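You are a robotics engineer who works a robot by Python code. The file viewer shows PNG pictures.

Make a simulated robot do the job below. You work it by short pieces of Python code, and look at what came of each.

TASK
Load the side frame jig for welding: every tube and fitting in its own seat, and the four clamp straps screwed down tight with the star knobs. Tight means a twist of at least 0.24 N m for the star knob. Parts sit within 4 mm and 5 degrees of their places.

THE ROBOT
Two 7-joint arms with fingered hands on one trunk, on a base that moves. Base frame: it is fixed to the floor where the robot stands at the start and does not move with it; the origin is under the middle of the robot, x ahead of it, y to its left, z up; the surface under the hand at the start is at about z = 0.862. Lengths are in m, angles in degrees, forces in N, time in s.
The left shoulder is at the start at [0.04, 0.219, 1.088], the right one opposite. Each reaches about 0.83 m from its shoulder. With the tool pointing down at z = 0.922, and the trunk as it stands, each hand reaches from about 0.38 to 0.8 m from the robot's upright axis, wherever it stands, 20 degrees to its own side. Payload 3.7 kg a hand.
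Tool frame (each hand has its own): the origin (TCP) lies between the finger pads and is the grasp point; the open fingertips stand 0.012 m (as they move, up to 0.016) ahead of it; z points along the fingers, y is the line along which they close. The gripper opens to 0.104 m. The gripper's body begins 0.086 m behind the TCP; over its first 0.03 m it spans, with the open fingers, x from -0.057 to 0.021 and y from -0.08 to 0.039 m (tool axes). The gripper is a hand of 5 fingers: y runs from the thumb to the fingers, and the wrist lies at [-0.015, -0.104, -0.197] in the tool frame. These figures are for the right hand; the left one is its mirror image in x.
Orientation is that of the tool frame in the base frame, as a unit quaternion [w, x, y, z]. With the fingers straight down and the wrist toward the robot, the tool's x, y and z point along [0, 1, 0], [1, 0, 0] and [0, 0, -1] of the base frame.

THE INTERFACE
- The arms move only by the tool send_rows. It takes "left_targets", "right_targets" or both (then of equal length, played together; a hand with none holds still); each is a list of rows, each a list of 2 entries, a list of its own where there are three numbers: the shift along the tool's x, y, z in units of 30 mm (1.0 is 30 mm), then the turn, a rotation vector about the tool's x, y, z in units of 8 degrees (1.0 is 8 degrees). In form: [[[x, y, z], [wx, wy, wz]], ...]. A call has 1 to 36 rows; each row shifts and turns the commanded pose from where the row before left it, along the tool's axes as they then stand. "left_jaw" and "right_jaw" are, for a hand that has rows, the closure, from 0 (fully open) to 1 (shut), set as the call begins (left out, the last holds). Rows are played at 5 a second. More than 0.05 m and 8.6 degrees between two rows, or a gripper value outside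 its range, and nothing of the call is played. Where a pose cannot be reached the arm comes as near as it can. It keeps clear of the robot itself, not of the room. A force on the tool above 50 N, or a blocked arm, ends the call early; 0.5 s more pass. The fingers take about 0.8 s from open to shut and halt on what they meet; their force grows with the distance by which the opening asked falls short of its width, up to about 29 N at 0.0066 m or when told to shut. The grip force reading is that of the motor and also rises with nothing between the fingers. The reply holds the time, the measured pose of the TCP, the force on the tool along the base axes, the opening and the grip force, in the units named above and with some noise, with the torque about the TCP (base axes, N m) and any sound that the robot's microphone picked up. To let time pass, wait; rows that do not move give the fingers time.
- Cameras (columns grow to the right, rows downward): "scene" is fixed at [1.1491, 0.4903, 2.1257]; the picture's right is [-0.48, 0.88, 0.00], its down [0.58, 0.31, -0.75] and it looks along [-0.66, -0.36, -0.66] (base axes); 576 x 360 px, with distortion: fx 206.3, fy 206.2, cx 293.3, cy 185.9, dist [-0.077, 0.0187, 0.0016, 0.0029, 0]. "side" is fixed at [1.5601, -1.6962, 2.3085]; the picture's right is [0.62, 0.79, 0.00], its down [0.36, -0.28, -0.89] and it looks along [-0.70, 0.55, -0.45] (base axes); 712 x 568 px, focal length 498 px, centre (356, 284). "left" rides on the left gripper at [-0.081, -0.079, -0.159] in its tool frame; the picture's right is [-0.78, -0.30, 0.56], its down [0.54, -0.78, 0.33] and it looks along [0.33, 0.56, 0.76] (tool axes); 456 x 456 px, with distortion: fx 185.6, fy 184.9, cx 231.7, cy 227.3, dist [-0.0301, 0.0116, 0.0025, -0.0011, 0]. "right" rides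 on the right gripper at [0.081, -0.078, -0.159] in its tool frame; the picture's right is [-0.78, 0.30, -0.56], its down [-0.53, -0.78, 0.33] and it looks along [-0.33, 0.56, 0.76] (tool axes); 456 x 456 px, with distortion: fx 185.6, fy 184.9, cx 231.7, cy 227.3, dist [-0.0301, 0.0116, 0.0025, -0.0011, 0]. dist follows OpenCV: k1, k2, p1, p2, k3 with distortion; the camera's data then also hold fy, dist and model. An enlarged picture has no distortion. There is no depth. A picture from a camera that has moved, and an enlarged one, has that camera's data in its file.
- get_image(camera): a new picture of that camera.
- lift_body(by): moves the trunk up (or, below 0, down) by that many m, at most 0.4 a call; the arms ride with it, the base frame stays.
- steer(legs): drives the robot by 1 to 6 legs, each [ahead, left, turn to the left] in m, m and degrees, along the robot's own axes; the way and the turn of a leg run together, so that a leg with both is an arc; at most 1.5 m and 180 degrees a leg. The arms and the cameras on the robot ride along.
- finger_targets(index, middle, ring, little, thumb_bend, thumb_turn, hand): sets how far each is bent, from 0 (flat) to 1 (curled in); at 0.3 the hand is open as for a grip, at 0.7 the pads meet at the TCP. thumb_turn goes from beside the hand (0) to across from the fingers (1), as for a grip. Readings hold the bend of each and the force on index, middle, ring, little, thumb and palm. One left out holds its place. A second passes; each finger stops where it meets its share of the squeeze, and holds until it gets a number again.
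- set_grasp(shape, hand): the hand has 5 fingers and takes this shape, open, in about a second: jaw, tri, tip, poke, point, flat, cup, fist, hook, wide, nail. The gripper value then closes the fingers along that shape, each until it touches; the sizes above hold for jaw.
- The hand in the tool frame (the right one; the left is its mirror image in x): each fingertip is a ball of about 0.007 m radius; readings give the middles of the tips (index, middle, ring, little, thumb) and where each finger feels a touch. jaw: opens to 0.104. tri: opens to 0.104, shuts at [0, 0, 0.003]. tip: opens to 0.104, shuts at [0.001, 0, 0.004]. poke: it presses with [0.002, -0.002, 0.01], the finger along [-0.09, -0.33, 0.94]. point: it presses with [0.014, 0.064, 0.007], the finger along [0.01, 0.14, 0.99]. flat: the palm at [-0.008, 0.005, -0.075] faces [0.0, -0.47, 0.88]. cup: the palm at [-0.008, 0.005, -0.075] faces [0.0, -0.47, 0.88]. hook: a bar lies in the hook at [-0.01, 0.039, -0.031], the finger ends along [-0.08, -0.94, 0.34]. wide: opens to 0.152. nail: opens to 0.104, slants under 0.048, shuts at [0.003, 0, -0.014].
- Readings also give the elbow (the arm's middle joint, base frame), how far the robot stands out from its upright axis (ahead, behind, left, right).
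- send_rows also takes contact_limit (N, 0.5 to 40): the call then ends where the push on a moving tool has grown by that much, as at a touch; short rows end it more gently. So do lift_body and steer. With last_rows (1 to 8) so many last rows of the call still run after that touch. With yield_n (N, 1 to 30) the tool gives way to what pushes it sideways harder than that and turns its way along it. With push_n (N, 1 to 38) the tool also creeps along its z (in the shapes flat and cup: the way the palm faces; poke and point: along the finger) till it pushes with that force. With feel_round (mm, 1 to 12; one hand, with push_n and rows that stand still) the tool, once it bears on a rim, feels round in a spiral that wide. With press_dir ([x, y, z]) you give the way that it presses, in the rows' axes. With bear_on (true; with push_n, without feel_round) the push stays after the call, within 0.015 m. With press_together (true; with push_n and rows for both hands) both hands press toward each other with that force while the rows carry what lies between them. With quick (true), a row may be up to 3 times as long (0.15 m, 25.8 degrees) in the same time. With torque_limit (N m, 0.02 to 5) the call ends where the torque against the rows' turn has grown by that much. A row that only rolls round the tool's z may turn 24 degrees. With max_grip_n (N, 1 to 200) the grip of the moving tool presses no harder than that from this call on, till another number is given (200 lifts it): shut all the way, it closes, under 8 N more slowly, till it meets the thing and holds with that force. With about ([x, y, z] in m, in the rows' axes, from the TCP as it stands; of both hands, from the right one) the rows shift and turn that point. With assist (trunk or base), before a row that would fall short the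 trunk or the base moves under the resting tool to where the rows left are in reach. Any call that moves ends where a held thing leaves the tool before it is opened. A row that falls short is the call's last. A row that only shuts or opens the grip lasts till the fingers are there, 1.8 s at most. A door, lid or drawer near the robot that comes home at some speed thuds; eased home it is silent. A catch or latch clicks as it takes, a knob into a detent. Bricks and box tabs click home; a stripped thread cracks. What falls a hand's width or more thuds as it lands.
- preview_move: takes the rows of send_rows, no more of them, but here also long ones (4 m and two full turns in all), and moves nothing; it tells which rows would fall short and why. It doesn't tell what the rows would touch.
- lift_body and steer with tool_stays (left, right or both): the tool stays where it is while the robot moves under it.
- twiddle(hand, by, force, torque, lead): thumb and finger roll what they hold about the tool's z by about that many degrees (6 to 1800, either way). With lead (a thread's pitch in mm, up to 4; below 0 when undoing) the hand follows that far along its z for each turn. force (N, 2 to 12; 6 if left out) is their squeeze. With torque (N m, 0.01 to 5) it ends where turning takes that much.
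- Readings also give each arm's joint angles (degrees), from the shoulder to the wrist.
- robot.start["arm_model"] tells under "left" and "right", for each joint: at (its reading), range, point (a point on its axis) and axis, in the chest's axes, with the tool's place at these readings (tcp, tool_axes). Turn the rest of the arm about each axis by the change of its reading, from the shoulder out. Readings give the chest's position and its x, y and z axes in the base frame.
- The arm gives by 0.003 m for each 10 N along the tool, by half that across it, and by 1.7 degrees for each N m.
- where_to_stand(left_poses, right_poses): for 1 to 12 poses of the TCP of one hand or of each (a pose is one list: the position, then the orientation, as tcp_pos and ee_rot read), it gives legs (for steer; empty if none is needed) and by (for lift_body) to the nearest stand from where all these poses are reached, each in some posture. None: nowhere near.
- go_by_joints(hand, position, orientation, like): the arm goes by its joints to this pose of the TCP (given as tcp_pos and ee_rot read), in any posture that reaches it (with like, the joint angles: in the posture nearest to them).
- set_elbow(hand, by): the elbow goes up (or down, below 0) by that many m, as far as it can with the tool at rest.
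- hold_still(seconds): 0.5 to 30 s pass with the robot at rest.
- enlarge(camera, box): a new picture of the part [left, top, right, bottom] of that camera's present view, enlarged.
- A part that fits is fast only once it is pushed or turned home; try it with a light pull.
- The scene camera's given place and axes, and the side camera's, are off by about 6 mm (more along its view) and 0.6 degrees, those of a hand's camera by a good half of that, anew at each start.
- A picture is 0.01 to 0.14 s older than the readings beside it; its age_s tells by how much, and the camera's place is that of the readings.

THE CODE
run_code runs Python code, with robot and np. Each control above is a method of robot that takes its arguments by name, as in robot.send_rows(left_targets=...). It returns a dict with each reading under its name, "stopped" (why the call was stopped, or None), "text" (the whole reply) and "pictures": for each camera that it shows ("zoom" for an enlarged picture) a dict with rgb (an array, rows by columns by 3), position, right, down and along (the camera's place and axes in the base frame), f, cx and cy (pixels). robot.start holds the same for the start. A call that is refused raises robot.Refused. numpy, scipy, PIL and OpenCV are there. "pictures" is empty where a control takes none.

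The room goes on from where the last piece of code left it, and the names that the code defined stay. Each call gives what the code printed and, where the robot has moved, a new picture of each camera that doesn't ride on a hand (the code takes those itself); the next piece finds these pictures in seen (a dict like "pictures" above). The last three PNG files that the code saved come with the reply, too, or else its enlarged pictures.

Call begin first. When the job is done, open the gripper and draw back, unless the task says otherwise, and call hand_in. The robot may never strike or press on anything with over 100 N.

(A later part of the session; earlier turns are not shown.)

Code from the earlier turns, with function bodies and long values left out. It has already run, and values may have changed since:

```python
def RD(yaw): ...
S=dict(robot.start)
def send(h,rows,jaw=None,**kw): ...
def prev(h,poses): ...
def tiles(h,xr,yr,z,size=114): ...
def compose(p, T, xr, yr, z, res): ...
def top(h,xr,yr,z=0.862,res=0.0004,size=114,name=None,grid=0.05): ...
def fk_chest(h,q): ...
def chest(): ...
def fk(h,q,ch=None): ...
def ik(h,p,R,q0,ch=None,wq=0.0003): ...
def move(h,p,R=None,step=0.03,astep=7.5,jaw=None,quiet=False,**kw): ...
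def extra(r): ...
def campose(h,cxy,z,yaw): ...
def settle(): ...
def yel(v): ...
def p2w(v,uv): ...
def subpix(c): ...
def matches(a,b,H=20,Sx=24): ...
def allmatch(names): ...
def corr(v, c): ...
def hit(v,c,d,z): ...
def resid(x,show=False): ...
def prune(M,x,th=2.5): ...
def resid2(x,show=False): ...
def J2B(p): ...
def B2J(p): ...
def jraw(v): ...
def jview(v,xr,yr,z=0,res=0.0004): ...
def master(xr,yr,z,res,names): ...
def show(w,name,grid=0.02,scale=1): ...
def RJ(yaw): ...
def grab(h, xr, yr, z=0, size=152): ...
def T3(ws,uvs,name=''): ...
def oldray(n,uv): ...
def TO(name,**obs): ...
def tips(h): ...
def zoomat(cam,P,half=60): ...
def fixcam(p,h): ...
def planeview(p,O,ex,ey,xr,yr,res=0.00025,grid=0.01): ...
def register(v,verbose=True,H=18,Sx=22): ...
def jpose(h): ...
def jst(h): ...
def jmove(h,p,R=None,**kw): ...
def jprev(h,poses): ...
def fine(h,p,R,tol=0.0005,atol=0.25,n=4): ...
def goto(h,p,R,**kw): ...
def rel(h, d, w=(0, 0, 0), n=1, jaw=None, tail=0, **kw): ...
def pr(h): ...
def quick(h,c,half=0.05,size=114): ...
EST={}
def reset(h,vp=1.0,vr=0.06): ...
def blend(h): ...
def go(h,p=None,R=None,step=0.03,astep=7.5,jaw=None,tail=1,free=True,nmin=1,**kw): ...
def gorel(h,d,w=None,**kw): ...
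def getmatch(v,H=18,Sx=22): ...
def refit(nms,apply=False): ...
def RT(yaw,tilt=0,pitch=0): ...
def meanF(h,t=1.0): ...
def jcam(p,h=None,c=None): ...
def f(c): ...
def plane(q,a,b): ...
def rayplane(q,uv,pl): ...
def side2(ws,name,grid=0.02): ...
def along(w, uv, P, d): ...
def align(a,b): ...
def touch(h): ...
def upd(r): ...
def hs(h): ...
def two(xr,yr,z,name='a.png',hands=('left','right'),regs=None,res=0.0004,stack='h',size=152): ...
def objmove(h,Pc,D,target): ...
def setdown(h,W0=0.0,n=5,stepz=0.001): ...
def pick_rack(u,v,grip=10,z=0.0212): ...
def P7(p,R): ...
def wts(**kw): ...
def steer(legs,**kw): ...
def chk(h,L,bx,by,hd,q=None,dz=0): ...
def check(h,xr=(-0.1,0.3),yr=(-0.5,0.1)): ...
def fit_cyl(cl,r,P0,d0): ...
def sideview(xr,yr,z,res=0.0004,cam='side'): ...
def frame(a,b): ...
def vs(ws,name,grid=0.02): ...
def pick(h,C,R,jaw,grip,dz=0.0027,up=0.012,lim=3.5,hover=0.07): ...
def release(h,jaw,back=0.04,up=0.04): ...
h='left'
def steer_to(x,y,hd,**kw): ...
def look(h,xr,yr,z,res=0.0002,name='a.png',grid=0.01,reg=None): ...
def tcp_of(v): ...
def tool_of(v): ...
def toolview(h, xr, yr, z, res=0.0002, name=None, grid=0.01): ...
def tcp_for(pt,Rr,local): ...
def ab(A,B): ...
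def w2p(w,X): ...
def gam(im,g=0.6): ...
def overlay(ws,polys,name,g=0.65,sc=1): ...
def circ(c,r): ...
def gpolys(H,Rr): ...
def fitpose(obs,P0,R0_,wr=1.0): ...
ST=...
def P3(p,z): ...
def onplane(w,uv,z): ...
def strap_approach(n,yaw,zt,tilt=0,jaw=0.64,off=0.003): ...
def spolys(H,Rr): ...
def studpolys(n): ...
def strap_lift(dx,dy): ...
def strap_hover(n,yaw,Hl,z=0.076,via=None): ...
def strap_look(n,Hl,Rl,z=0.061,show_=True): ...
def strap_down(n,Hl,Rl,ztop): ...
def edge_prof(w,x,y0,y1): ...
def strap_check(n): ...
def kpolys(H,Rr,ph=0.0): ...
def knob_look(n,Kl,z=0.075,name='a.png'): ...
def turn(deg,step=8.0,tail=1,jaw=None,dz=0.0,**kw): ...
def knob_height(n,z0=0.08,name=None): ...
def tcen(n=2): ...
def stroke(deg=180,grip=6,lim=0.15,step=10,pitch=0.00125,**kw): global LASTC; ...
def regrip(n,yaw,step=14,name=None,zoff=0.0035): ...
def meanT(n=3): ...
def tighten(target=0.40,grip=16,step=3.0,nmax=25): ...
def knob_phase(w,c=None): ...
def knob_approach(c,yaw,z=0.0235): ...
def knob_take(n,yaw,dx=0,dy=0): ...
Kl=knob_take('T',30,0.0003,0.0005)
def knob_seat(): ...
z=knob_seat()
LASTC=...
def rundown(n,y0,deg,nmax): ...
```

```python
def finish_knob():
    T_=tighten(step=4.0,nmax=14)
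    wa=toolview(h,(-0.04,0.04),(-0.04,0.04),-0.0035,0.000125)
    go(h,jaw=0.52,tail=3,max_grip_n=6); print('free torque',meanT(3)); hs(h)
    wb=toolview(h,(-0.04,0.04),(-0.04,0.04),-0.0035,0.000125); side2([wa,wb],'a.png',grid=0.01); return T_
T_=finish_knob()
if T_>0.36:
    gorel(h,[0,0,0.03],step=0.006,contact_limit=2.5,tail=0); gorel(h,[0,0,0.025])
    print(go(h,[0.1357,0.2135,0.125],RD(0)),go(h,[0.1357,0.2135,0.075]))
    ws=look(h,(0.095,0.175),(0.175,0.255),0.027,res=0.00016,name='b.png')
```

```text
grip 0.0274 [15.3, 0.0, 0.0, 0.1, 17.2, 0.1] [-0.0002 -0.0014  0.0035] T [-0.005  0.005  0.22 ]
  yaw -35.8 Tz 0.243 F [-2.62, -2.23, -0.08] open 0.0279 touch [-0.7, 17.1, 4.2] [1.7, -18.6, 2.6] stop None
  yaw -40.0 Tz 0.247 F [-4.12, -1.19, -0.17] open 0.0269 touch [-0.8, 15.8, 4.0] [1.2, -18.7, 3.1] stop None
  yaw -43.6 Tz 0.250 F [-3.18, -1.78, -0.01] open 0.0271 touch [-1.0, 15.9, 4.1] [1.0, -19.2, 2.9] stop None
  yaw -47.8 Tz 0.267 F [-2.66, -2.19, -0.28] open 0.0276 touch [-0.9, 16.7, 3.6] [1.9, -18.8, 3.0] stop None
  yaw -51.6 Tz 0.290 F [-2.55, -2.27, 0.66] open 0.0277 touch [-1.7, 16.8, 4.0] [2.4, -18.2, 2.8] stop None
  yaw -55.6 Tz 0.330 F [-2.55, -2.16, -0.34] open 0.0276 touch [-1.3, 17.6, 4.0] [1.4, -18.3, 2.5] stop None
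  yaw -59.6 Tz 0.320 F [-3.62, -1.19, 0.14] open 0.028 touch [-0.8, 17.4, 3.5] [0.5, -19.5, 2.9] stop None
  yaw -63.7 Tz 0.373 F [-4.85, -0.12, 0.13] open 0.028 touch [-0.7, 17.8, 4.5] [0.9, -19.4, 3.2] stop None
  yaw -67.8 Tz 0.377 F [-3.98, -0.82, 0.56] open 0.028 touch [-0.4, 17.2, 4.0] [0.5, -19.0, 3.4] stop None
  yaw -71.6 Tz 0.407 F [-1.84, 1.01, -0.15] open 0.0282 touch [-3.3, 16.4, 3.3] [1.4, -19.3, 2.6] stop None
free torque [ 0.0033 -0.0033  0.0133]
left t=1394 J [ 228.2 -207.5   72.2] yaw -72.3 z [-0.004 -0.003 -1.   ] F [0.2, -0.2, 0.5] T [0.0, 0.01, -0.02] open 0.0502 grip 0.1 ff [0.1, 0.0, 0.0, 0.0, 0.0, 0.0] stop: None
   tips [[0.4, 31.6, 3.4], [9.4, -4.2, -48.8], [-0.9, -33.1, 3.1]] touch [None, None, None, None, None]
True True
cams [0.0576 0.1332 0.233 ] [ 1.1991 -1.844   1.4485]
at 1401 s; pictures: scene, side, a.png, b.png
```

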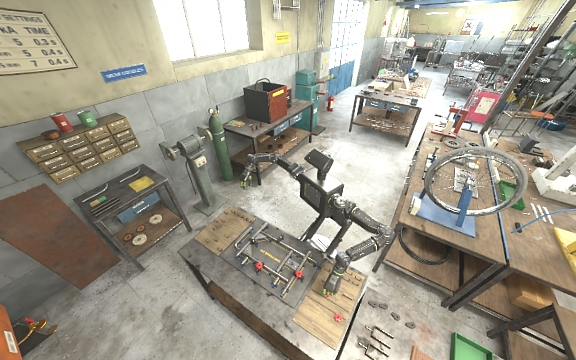

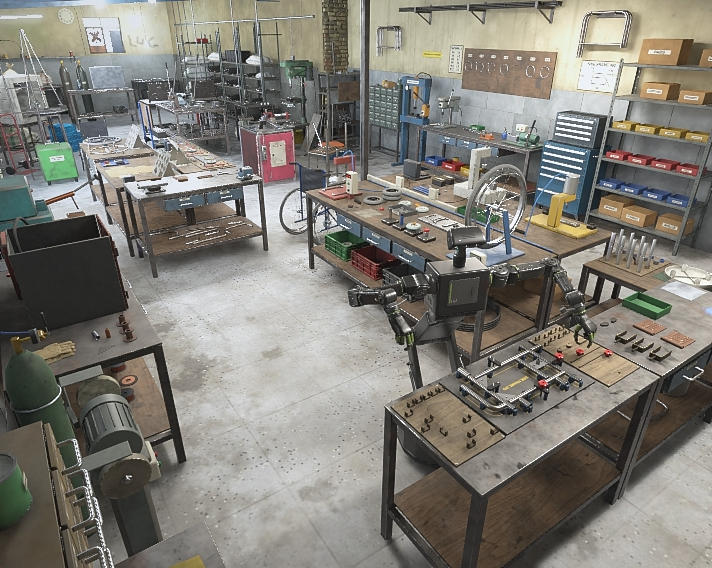

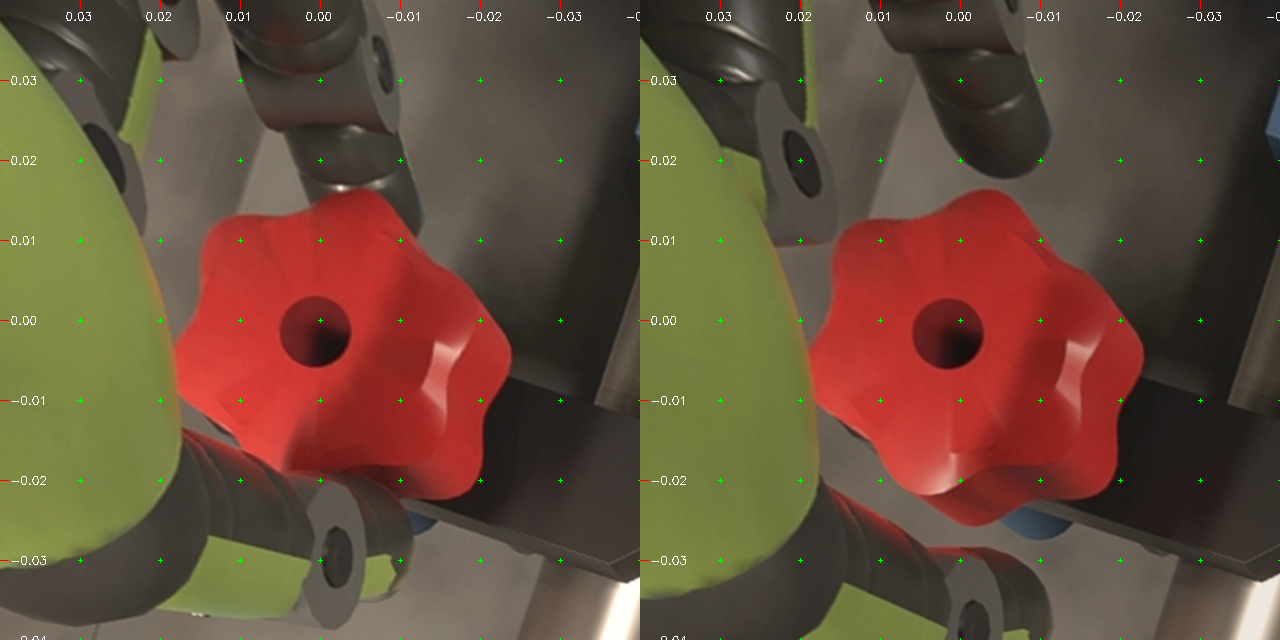

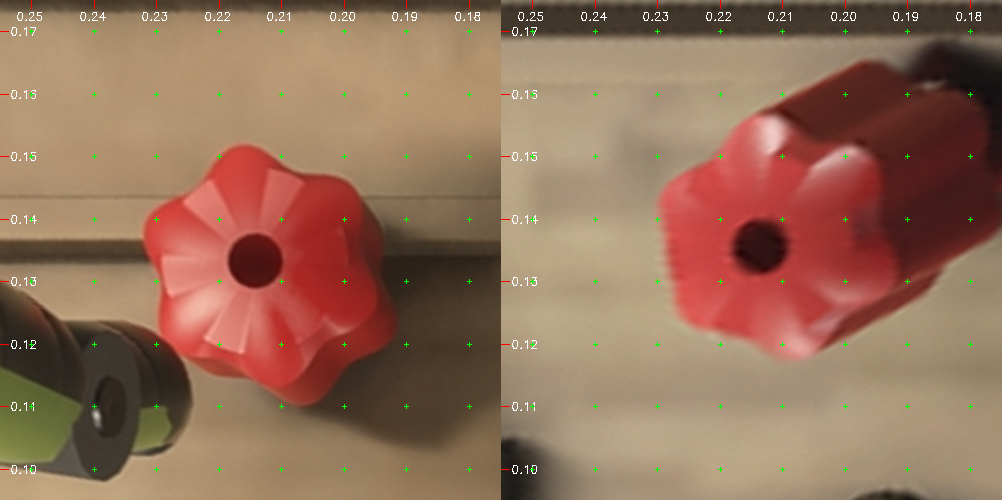

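```python
wt=knob_approach((0.1345,0.2140),-22)
```

```text
every row is in reach
left t=1406 J [134.7 213.7  23.6] yaw -22.0 z [ 0.002  0.004 -1.   ] F [-0.2, -1.0, -0.2] T [-0.01, 0.02, -0.02] open 0.0502 grip 0.0 ff [0.0, 0.1, 0.1, 0.0, 0.0, 0.0] stop: None
   tips [[0.4, 31.6, 3.4], [9.4, -4.2, -48.8], [-0.9, -33.1, 3.1]] touch [None, None, None, None, None]
at 1406 s; pictures: scene, side, b.png
```

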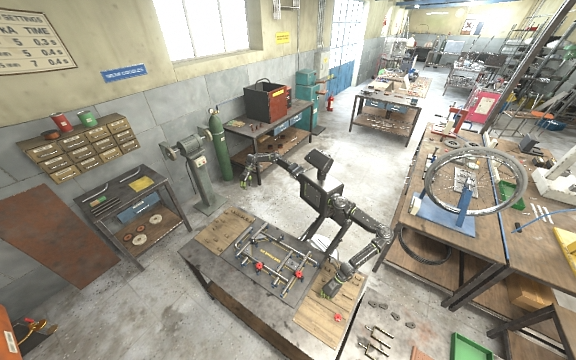

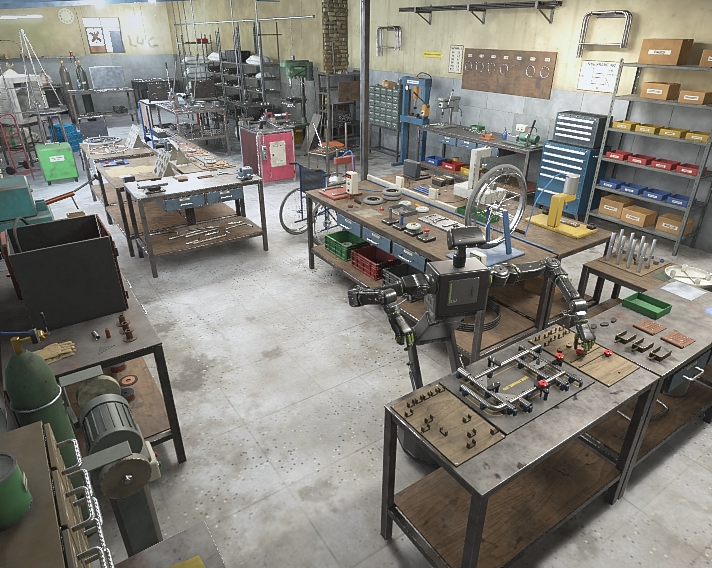

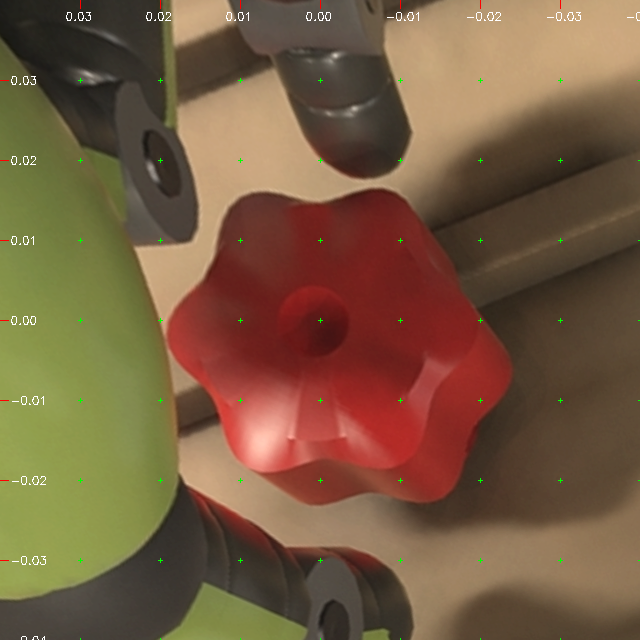

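```python
Kl=knob_take('R',15,0.0006,0.0003)
if Kl is not None:
    ws,Pt,Rt=knob_look('R',Kl)
    rows=[[[0,0,0],[0,0,1.0]]]*17; print(robot.preview_move(left_targets=rows)['text'][:300]); print(S['left_joint angles'])
```

```text
left t=1410 J [134.6 213.   25. ] yaw -22.0 z [ 0.005  0.004 -1.   ] F [-0.4, 0.4, 1.3] T [0.0, -0.03, -0.05] open 0.0289 grip 6.0 ff [5.0, 0.0, 0.0, 0.0, 5.3, 0.0] stop: None
   tips [[0.2, 22.2, 4.1], [7.1, -2.0, -58.0], [-0.1, -22.2, 2.9]] touch [[-0.3, 17.1, 4.2], None, None, None, [1.2, -15.7, 2.7]]
True [-0.48 -0.04  0.17]
left t=1412 J [134.1 213.7  37.5] yaw -22.0 z [ 0.002  0.004 -1.   ] F [-0.7, 0.1, -0.1] T [-0.03, 0.0, 0.0] open 0.0296 grip 6.5 ff [5.1, 0.0, 0.0, 0.1, 5.2, 0.1] stop: None
   tips [[0.2, 22.2, 4.1], [7.9, -1.7, -59.1], [-0.9, -22.4, 2.7]] touch [[0.2, 18.6, 3.5], None, None, None, [-0.1, -15.3, 2.4]]
Kl [ 0.0003  0.0013 -0.003 ]
every row is in reach
left t=1425 J [  98.  -366.9   92. ] yaw 15.0 z [ 0.002 -0.001 -1.   ] F [1.0, -0.3, 0.2] T [0.0, 0.0, 0.02] open 0.0314 grip 5.9 ff [5.3, 0.0, 0.1, 0.0, 5.3, 0.1] stop: None
   tips [[0.2, 22.2, 4.1], [7.9, -1.7, -59.1], [0.7, -22.0, 2.6]] touch [[-0.3, 17.2, 3.9], None, None, None, [0.3, -16.1, 2.5]]
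register n=3 apparent-true mm [-6.1 -7.3] rms after 0.74 dc [-3.25 -6.13 -6.84  0.03 -0.06  0.03]
cams [ 0.046  -0.4676  0.2604] [ 1.1991 -1.844   1.4485]
tool [ 0.101  -0.3703  0.1015] 15.088079294933546 knob top [ 0.1022 -0.3697  0.1045] off [ 2.0888 -2.6829]
every row is in reach
left fingertips at the last pose, as now bent (base frame): [[0.54, -0.17, 0.948], [0.56, -0.155, 1.011], [0.575, -0.163, 1.018], [0.586, -0.169, 1.023], [0.565, -0.134, 0.95]]
[90.3, -5.7, -90.4, 63.7, 54.2, -98.1, 101.8]
at 1425 s; pictures: scene, side, a.png
```

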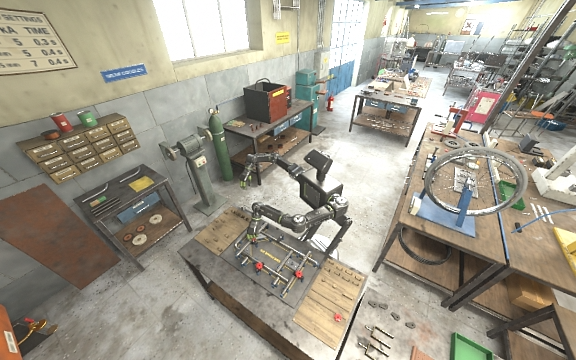

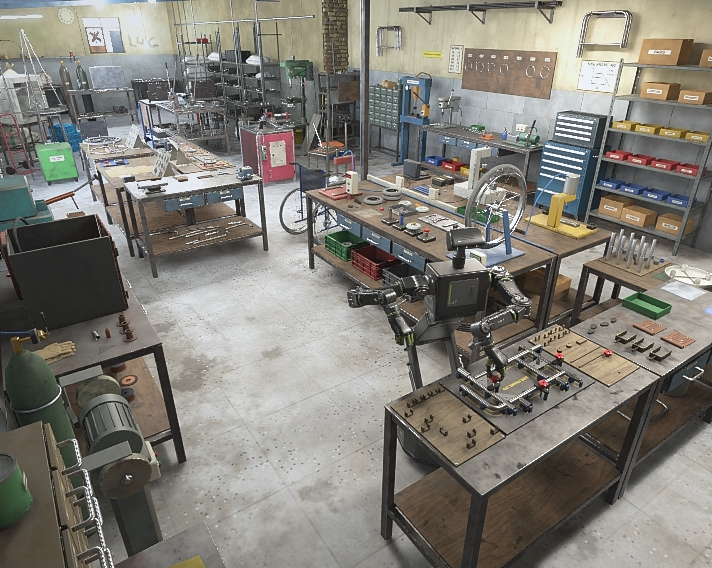

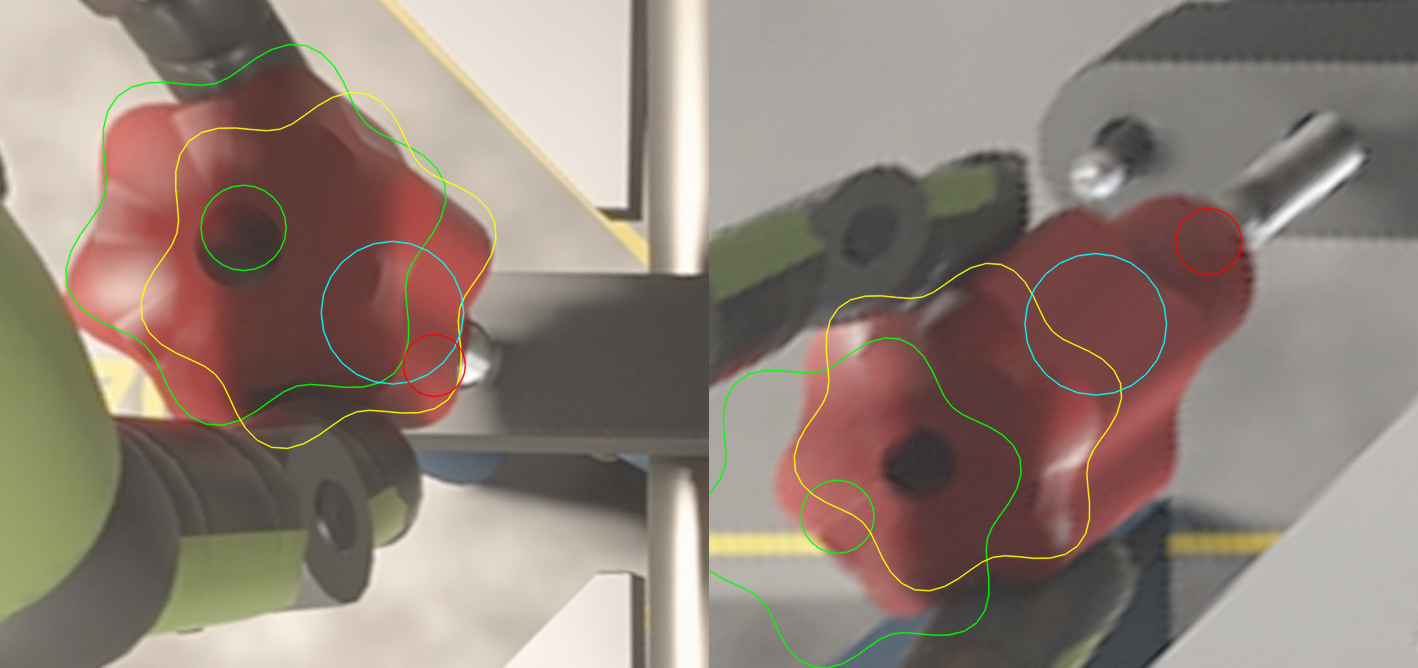

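```python
v=ws[0]['v']; v['dc']=np.zeros(6); w1=jview(v,ws[0]['xr'],ws[0]['yr'],ws[0]['z'],ws[0]['res']); w1['v']=v; ws[0]=w1
Pt,Rt=tool_of(v); Hk=Pt+Rt@Kl; print(Pt,Hk)
overlay(ws,kpolys(Hk,Rt)+studpolys('R'),'a.png',g=0.6,sc=1.25)
```

```text
[ 0.0983 -0.368   0.0923] [ 0.0995 -0.3674  0.0953]
at 1425 s; pictures: a.png
```

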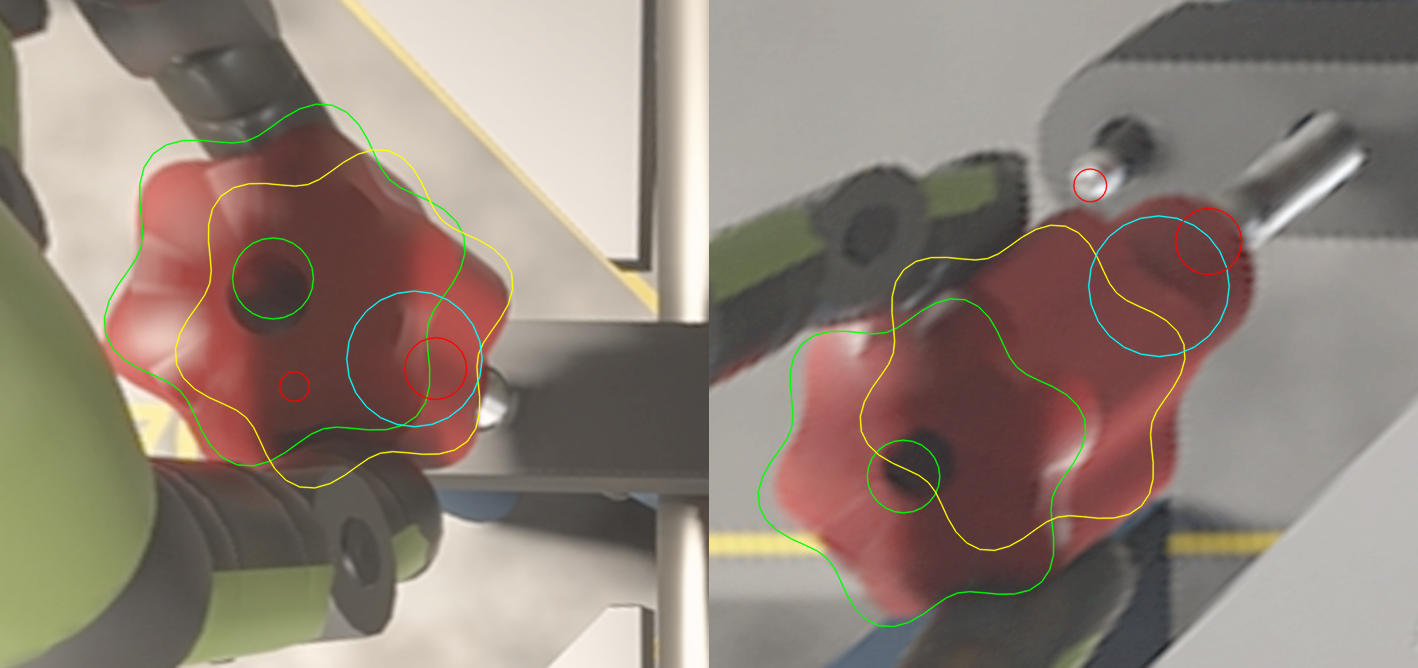

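```python
X=T3(ws,[(270/1.25,288/1.25),(210/1.25,464/1.25)],'knob top'); off=X[:2]-np.array(ST['R'][0]); print(off*1e3)
gorel(h,np.r_[-off*0.8,0],free=False,tail=0)
z=knob_seat()
def knob_start(n,y0,deg):
    global LASTC
    c=tcen(2); LASTC=np.array([c[0]*0.5,c[1],0]); r=turn(deg,about=LASTC.tolist(),push_n=2.5,torque_limit=0.15); hs(h); reset(h)
    gorel(h,[0,0,0.001],free=False,tail=0)
    return regrip(n,y0,name='b.png')
if z<0.083:
    zt=knob_start('R',15,120)
    if zt is not None and zt<0.083: print(rundown('R',15,120,3))
else: knob_look('R',Kl)
```

```text
knob top   [  99.  -366.2   93. ] res [0.4 0.4]
[-1.1369  0.7827]
NOTE: stopped in row 13 (left hand): the force on the tool changed by as much as was asked; the commanded pose now lies on the row's line, as far along as the tool got
left t=1429 J [  97.7 -367.6   80.9] yaw 15.0 z [ 0.001  0.002 -1.   ] F [2.0, 0.0, -1.7] T [0.01, -0.03, -0.01] open 0.0322 grip 6.4 ff [6.0, 0.0, 0.0, 0.1, 4.1, 0.0] stop: stopped in row 13 (left hand): the force on the tool changed by as much as was asked; the commanded pose now lies on the row's line, as far along as the tool got
   tips [[-0.4, 23.5, 3.5], [7.9, -1.7, -59.1], [-0.9, -20.8, 1.8]] touch [[-0.3, 18.4, 4.5], None, None, None, [0.5, -15.4, 2.3]]
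False [ 1.72  0.13 -1.69]
left t=1434 J [  98.7 -366.8   79.2] yaw -105.2 z [-0.    -0.002 -1.   ] F [-1.0, 0.6, 1.2] T [0.01, -0.01, 0.04] open 0.0308 grip 5.3 ff [4.8, 0.0, 0.0, 0.0, 5.1, 0.0] stop: None
   tips [[0.4, 21.9, 4.1], [7.9, -1.7, -59.1], [-0.2, -22.7, 2.7]] touch [[-0.2, 16.7, 4.5], None, None, None, [1.2, -16.6, 3.4]]
knob top z 0.0802 lateral 0.2 score 42
  grip open 0.0300 centre [-0.   0.3  3.5] F [0.3, 0.3, 0.0]
  turned 120.2 p [  99.8 -369.    78.9] F [-2.0, 1.1, 0.3] T [-0.02, 0.03, 0.01] ff [5.7, 0.0, 0.1, 0.0, 5.7, 0.1] stop None
knob top z 0.0797 lateral 0.3 score 41
  grip open 0.0302 centre [-0.  -0.1  3.5] F [1.0, 0.1, 0.9]
  turned 120.0 p [  99.2 -367.7   76.4] F [-1.0, 0.2, -0.1] T [0.0, 0.02, 0.01] ff [5.0, 0.0, 0.0, 0.0, 5.2, 0.0] stop None
knob top z 0.0794 lateral 0.1 score 40
  grip open 0.0298 centre [-0.5  0.2  3.5] F [-0.2, -0.4, 0.6]
  turned 119.8 p [ 100.9 -368.9   75.3] F [-2.2, 1.6, -0.1] T [-0.01, -0.02, -0.02] ff [4.9, 0.1, 0.0, 0.0, 6.7, 0.0] stop None
knob top z 0.0789 lateral 0.2 score 40
False
at 1472 s; pictures: scene, side, b.png
```

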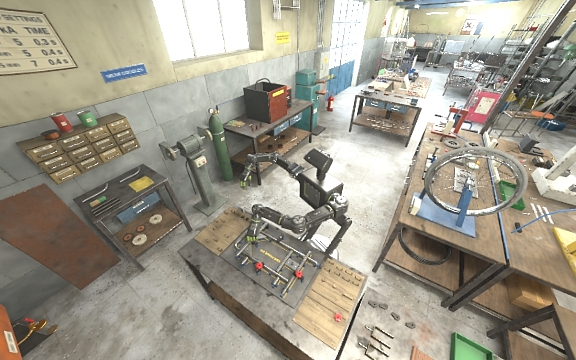

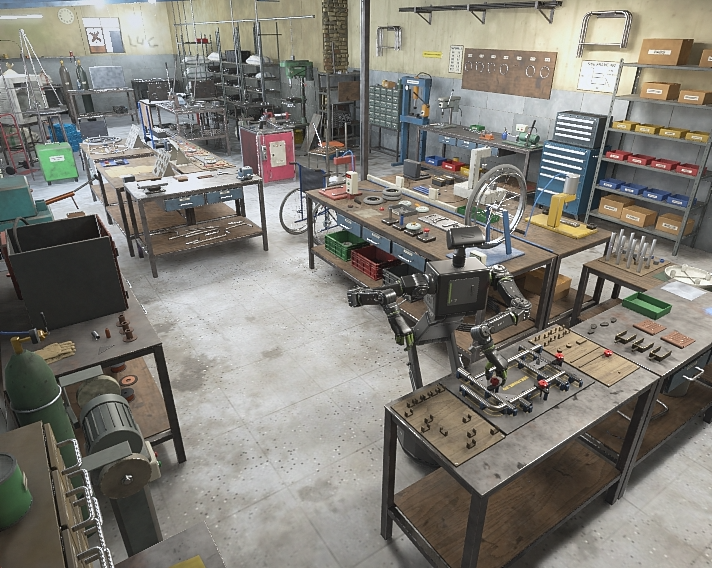

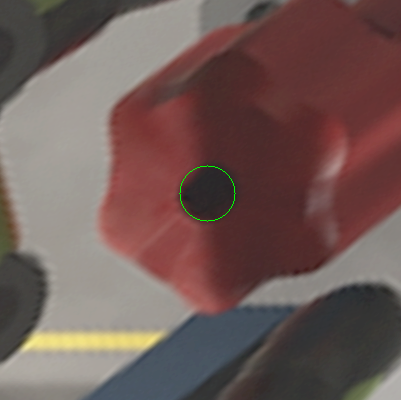

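```python
print(rundown('R',15,120,10)); hs(h); print(meanT(2))
```

```text
grip open 0.0287 centre [ 0.4 -0.7  3.4] F [-1.6, 0.3, 0.2]
  turned 120.1 p [  99.7 -369.3   75.6] F [-0.9, 1.7, 0.1] T [0.0, 0.01, 0.02] ff [5.6, 0.0, 0.0, 0.0, 6.8, 0.0] stop None
knob top z 0.0785 lateral 0.2 score 40
  grip open 0.0271 centre [ 0.3 -0.3  3.8] F [-0.5, -0.3, -0.1]
  turned 119.9 p [  99.7 -368.4   74.9] F [-2.4, 1.4, 0.0] T [-0.01, 0.01, 0.03] ff [5.7, 0.1, 0.0, 0.0, 6.9, 0.0] stop None
knob top z 0.0780 lateral 0.1 score 40
  grip open 0.0317 centre [-0.2 -0.3  3.5] F [-1.1, 0.2, -0.3]
  turned 120.4 p [ 101.2 -368.3   75.5] F [-1.3, 0.9, 0.2] T [0.01, 0.0, 0.03] ff [4.7, 0.0, 0.0, 0.0, 4.9, 0.1] stop None
knob top z 0.0776 lateral 0.3 score 43
  grip open 0.0314 centre [ 0.1 -0.   3.3] F [-0.2, 0.4, -0.6]
  turned 120.0 p [ 101.3 -368.2   75.2] F [-3.5, 0.4, 0.8] T [0.01, 0.04, 0.0] ff [4.7, 0.1, 0.0, 0.0, 5.0, 0.0] stop None
knob top z 0.0773 lateral 0.1 score 41
  grip open 0.0290 centre [-0.  -0.2  3.6] F [0.4, 1.0, 0.3]
  turned 119.7 p [  99.3 -369.    73.5] F [-1.2, 1.4, 0.3] T [-0.02, -0.03, 0.06] ff [5.9, 0.1, 0.1, 0.0, 6.2, 0.0] stop None
knob top z 0.0768 lateral 0.2 score 40
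  grip open 0.0318 centre [ 0.2 -0.2  3.4] F [-0.9, 0.1, 0.0]
  turned 119.8 p [  98.  -367.9   74.6] F [-1.5, -0.6, 0.2] T [0.01, -0.02, 0.01] ff [5.1, 0.0, 0.0, 0.1, 5.0, 0.0] stop None
knob top z 0.0764 lateral 0.2 score 40
  grip open 0.0312 centre [-0.1 -0.5  3.3] F [0.6, 0.4, 1.1]
  turned 120.1 p [ 100.3 -369.4   75.2] F [-2.4, 1.3, 0.3] T [-0.01, 0.0, 0.03] ff [4.7, 0.0, 0.0, 0.0, 5.9, 0.1] stop None
knob top z 0.0760 lateral 0.1 score 42
  grip open 0.0314 centre [-0.1 -0.9  3.6] F [-2.8, 0.0, 0.6]
  turned 120.0 p [  99.2 -369.3   72.3] F [-1.9, 1.2, -0.1] T [0.01, -0.01, 0.05] ff [5.3, 0.0, 0.1, 0.0, 7.3, 0.1] stop None
knob top z 0.0756 lateral 0.1 score 42
  grip open 0.0306 centre [ 0.  -0.1  3.4] F [0.9, -0.1, 0.9]
NOTE: stopped in row 8 (left hand): the torque grew by the amount asked; the commanded pose is now the measured one
  turned 66.9 p [  99.8 -367.7   72.6] F [-2.0, 1.3, 0.0] T [0.03, -0.01, 0.09] ff [5.2, 0.1, 0.0, 0.0, 7.8, 0.0] stop stopped in row 8 (left hand): the torque grew by the amount asked; the commanded pose is now the measured one
True
left t=1562 J [  99.8 -367.7   72.6] yaw -51.5 z [ 0.008 -0.003 -1.   ] F [-2.0, 1.3, 0.0] T [0.03, -0.01, 0.09] open 0.0309 grip 5.7 ff [5.2, 0.1, 0.0, 0.0, 7.8, 0.0] stop: stopped in row 8 (left hand): the torque grew by the amount asked; the commanded pose is now the measured one
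   tips [[0.4, 21.7, 2.9], [9.2, -3.4, -58.4], [-2.4, -24.1, 3.5]] touch [[-0.9, 17.3, 4.1], None, None, None, [-0.4, -19.0, 3.6]]
[-0.01   0.01   0.135]
at 1563 s; pictures: scene, side, b.png
```

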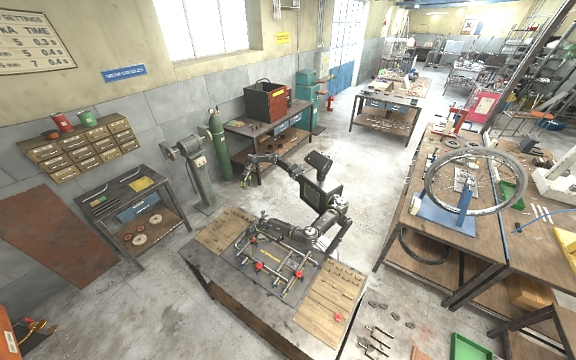

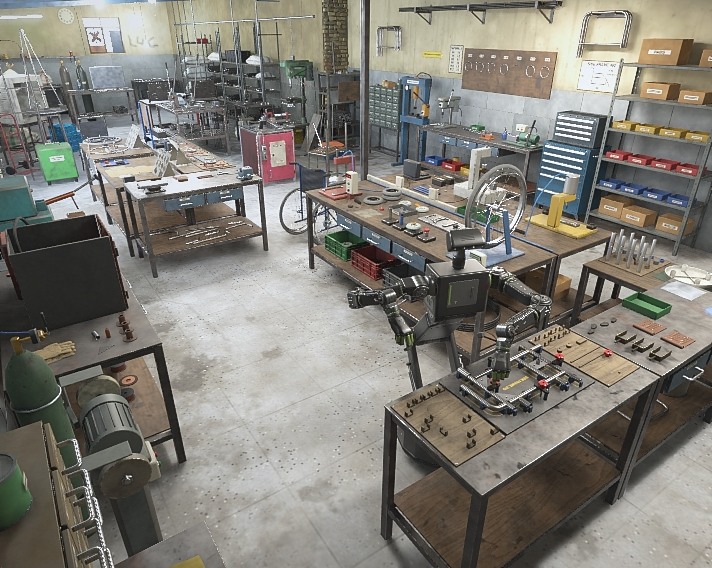

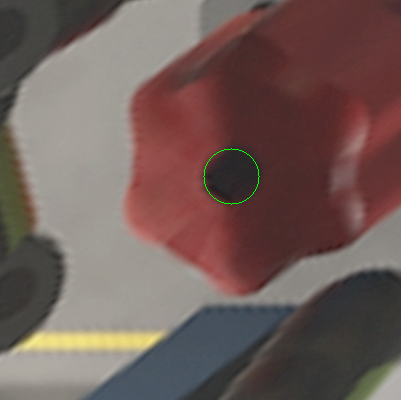

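```python
T_=finish_knob()
if T_>0.36:
    gorel(h,[0,0,0.03],step=0.006,contact_limit=2.5,tail=0); gorel(h,[0,0,0.025])
    print(go(h,[0.219,0.323,0.13],RD(0)),go(h,[0.219,0.323,0.075]))
    ws=look(h,(0.18,0.26),(0.283,0.363),0.027,res=0.00016,name='b.png')
```

```text
grip 0.0315 [13.9, 0.0, 0.0, 0.0, 16.4, 0.1] [-0.0006 -0.0013  0.0029] T [0.015 0.03  0.185]
  yaw -55.7 Tz 0.233 F [-3.28, 0.79, -0.31] open 0.031 touch [-1.4, 16.9, 3.5] [0.7, -18.9, 3.0] stop None
  yaw -59.6 Tz 0.277 F [-3.85, 0.69, 0.42] open 0.0312 touch [-2.2, 17.5, 3.1] [0.5, -19.4, 3.0] stop None
  yaw -63.2 Tz 0.287 F [-3.07, 0.61, 0.02] open 0.0312 touch [-2.0, 17.8, 4.2] [0.7, -18.7, 2.0] stop None
  yaw -67.2 Tz 0.290 F [-3.64, 0.78, -0.25] open 0.0315 touch [-2.1, 16.7, 3.3] [-0.2, -19.4, 3.0] stop None
  yaw -71.1 Tz 0.303 F [-3.62, 0.62, 0.33] open 0.0315 touch [-2.3, 17.6, 3.8] [-0.2, -18.7, 3.3] stop None
  yaw -75.3 Tz 0.327 F [-3.68, 0.72, -0.39] open 0.0315 touch [-2.0, 16.5, 3.6] [0.4, -18.7, 4.0] stop None
  yaw -79.5 Tz 0.343 F [-3.13, -0.26, 0.09] open 0.0309 touch [-1.5, 17.8, 4.1] [0.1, -19.3, 3.3] stop None
  yaw -83.0 Tz 0.360 F [-2.63, 1.79, -0.41] open 0.0309 touch [-2.4, 16.9, 4.8] [-0.8, -18.7, 2.9] stop None
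  yaw -87.1 Tz 0.370 F [-2.92, 1.92, 0.45] open 0.0309 touch [-1.9, 17.7, 4.8] [-0.7, -19.2, 3.2] stop None
  yaw -90.9 Tz 0.443 F [-2.67, 1.95, -0.19] open 0.0309 touch [-2.3, 17.2, 4.3] [0.2, -18.8, 2.3] stop None
free torque [-0.0167  0.0067  0.02  ]
left t=1586 J [ 100.4 -370.4   71.5] yaw -92.0 z [ 0.01  -0.004 -1.   ] F [0.1, 1.0, 0.9] T [-0.01, 0.02, 0.0] open 0.0499 grip 0.0 ff [0.1, 0.1, 0.0, 0.1, 0.0, 0.0] stop: None
   tips [[0.3, 32.1, 4.1], [9.0, -3.5, -47.9], [0.4, -32.9, 3.2]] touch [None, None, None, None, None]
True True
cams [0.1447 0.2447 0.2334] [ 1.1991 -1.844   1.4485]
at 1595 s; pictures: scene, side, a.png, b.png
```

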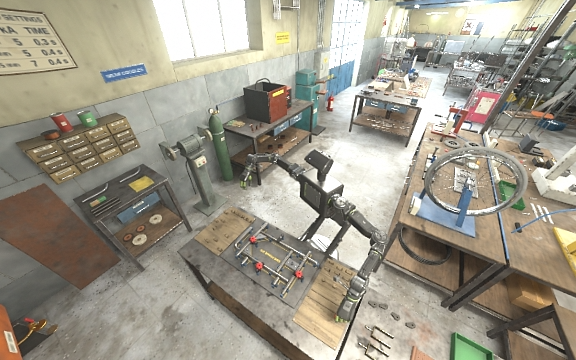

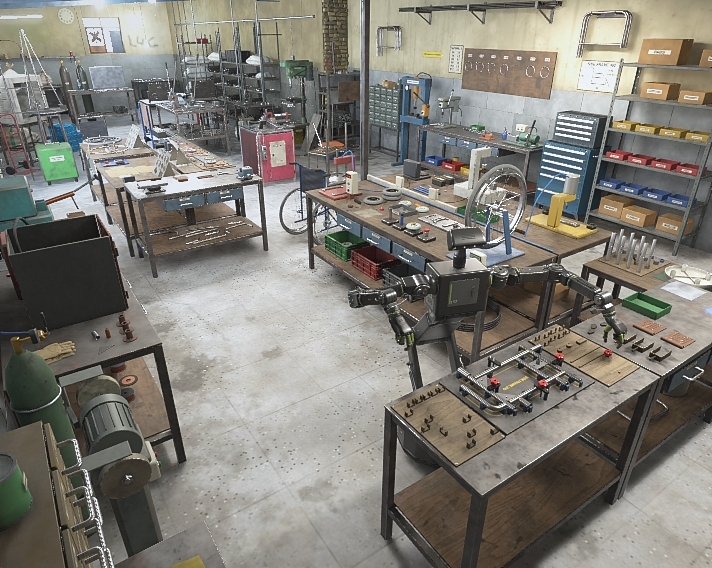

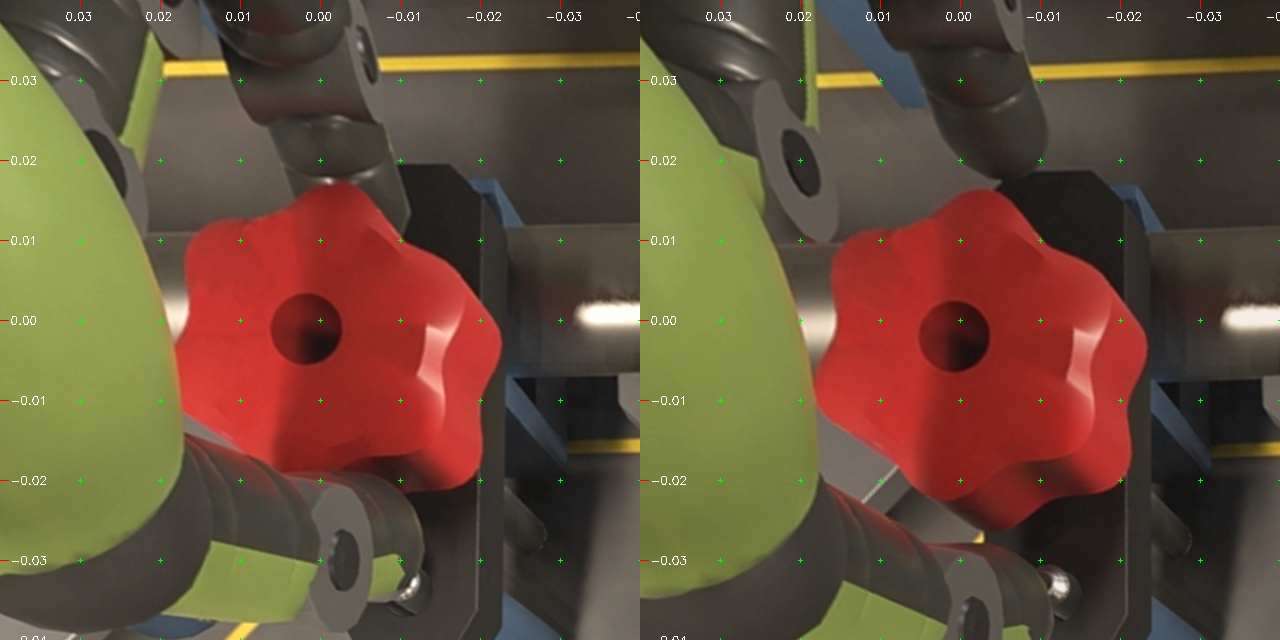

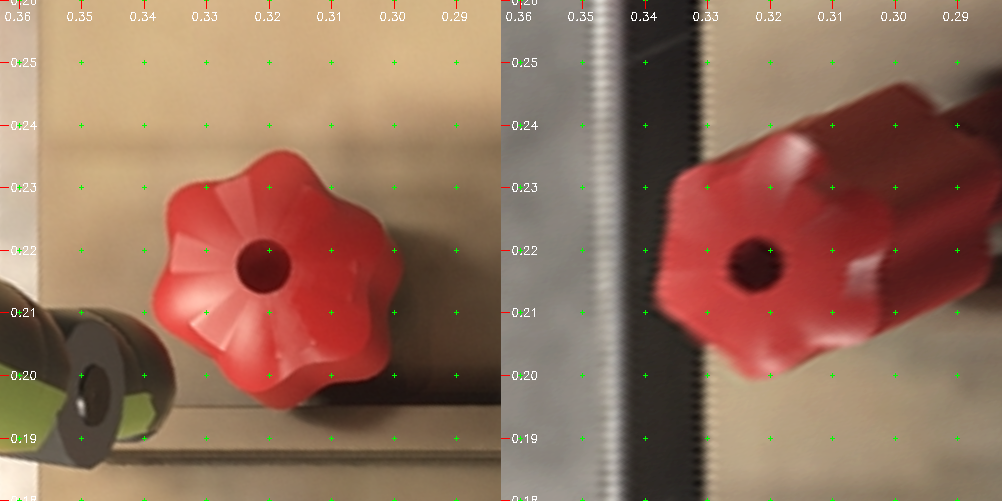

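```python
wt=knob_approach((0.2180,0.3212),21,z=0.023)
```

```text
every row is in reach
left t=1599 J [217.5 322.6  21.9] yaw 20.7 z [ 0.008  0.002 -1.   ] F [-0.1, -1.4, 0.2] T [-0.01, 0.0, -0.03] open 0.0498 grip 0.1 ff [0.0, 0.1, 0.0, 0.0, 0.0, 0.0] stop: None
   tips [[0.3, 32.1, 4.1], [9.0, -3.5, -47.9], [0.4, -32.9, 3.2]] touch [None, None, None, None, None]
at 1599 s; pictures: scene, side, b.png
```

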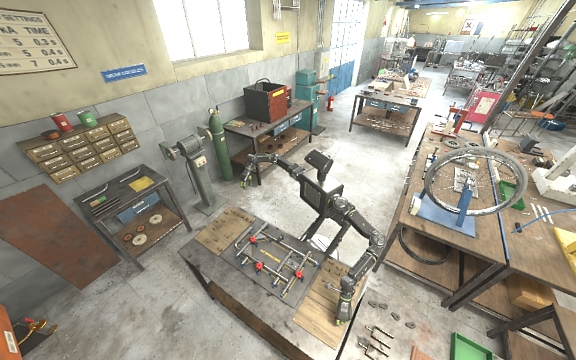

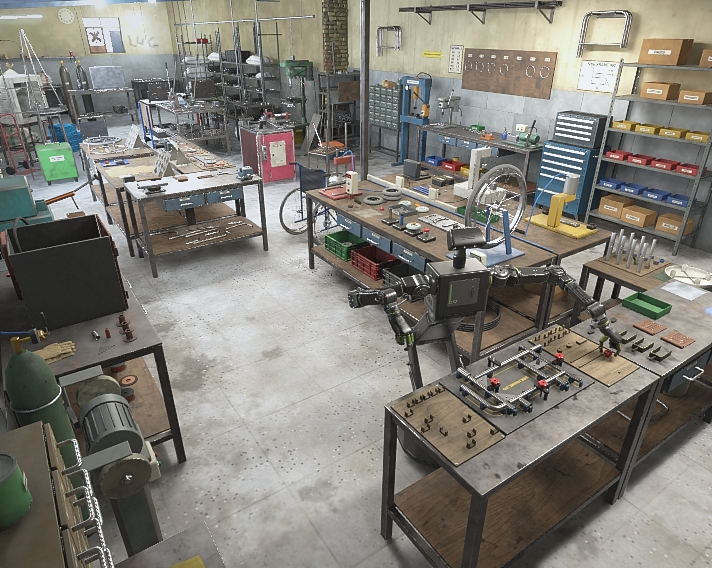

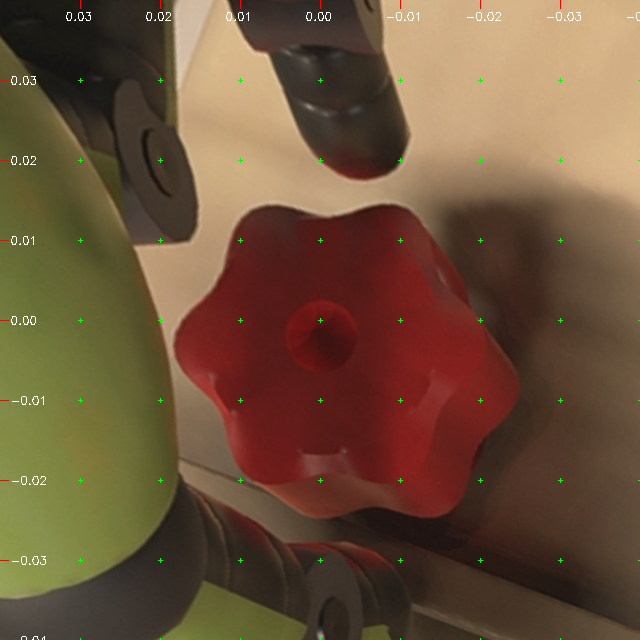

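```python
Kl=knob_take('B',-5,-0.0002,-0.0015)
if Kl is not None:
    ws,Pt,Rt=knob_look('B',Kl)
    rows=[[[0,0,0],[0,0,1.0]]]*17; print(robot.preview_move(left_targets=rows)['text'][:300]); print(S['left_joint angles'],S['left_elbow'])
```

```text
left t=1603 J [217.9 322.4  23.8] yaw 20.7 z [ 0.008  0.002 -1.   ] F [-0.2, -0.1, 0.7] T [0.0, -0.01, 0.02] open 0.0257 grip 6.3 ff [6.6, 0.0, 0.0, 0.1, 6.3, 0.0] stop: None
   tips [[-0.1, 22.0, 3.3], [8.8, -2.0, -58.1], [-0.3, -21.4, 3.0]] touch [[-0.1, 16.3, 4.4], None, None, None, [0.8, -16.1, 2.9]]
True [ 0.2  -0.26 -0.54]
left t=1606 J [217.  322.1  36.3] yaw 20.7 z [ 0.008  0.002 -1.   ] F [0.0, 0.6, 0.0] T [0.01, 0.02, 0.0] open 0.0257 grip 6.5 ff [6.5, 0.1, 0.1, 0.0, 6.5, 0.1] stop: None
   tips [[-0.1, 22.0, 3.3], [8.8, -2.0, -58.1], [-0.3, -21.4, 3.0]] touch [[-0.2, 15.9, 4.0], None, None, None, [0.6, -15.9, 2.8]]
Kl [ 0.      0.0002 -0.003 ]
every row is in reach
left t=1618 J [ -25.8 -224.5   90.8] yaw -5.1 z [ 0.     0.003 -1.   ] F [0.9, 0.4, 0.0] T [-0.04, 0.04, 0.0] open 0.0255 grip 6.4 ff [6.4, 0.0, 0.0, 0.1, 6.4, 0.0] stop: None
   tips [[-0.1, 22.0, 3.3], [7.8, -1.9, -58.9], [-0.3, -21.4, 3.0]] touch [[0.0, 16.8, 4.1], None, None, None, [-0.2, -15.5, 2.4]]
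register n=36 apparent-true mm [ 0.9  -0.07] rms after 0.06 dc [ 0.52  0.59 -1.18 -0.04 -0.04 -0.05]
cams [-0.1122 -0.2989  0.2505] [ 1.1991 -1.844   1.4485]
tool [-0.0273 -0.2256  0.0918] -5.063224481774701 knob top [-0.0271 -0.2256  0.0948] off [ 0.7139 -0.12  ]
every row is in reach
left fingertips at the last pose, as now bent (base frame): [[0.418, -0.014, 0.948], [0.443, -0.007, 1.011], [0.454, -0.019, 1.017], [0.462, -0.029, 1.022], [0.454, 0.012, 0.949]]
[97.0, 21.0, -97.9, 123.8, 59.6, -99.1, 116.5] [0.4888, 0.2795, 1.1884]
at 1618 s; pictures: scene, side, a.png
```

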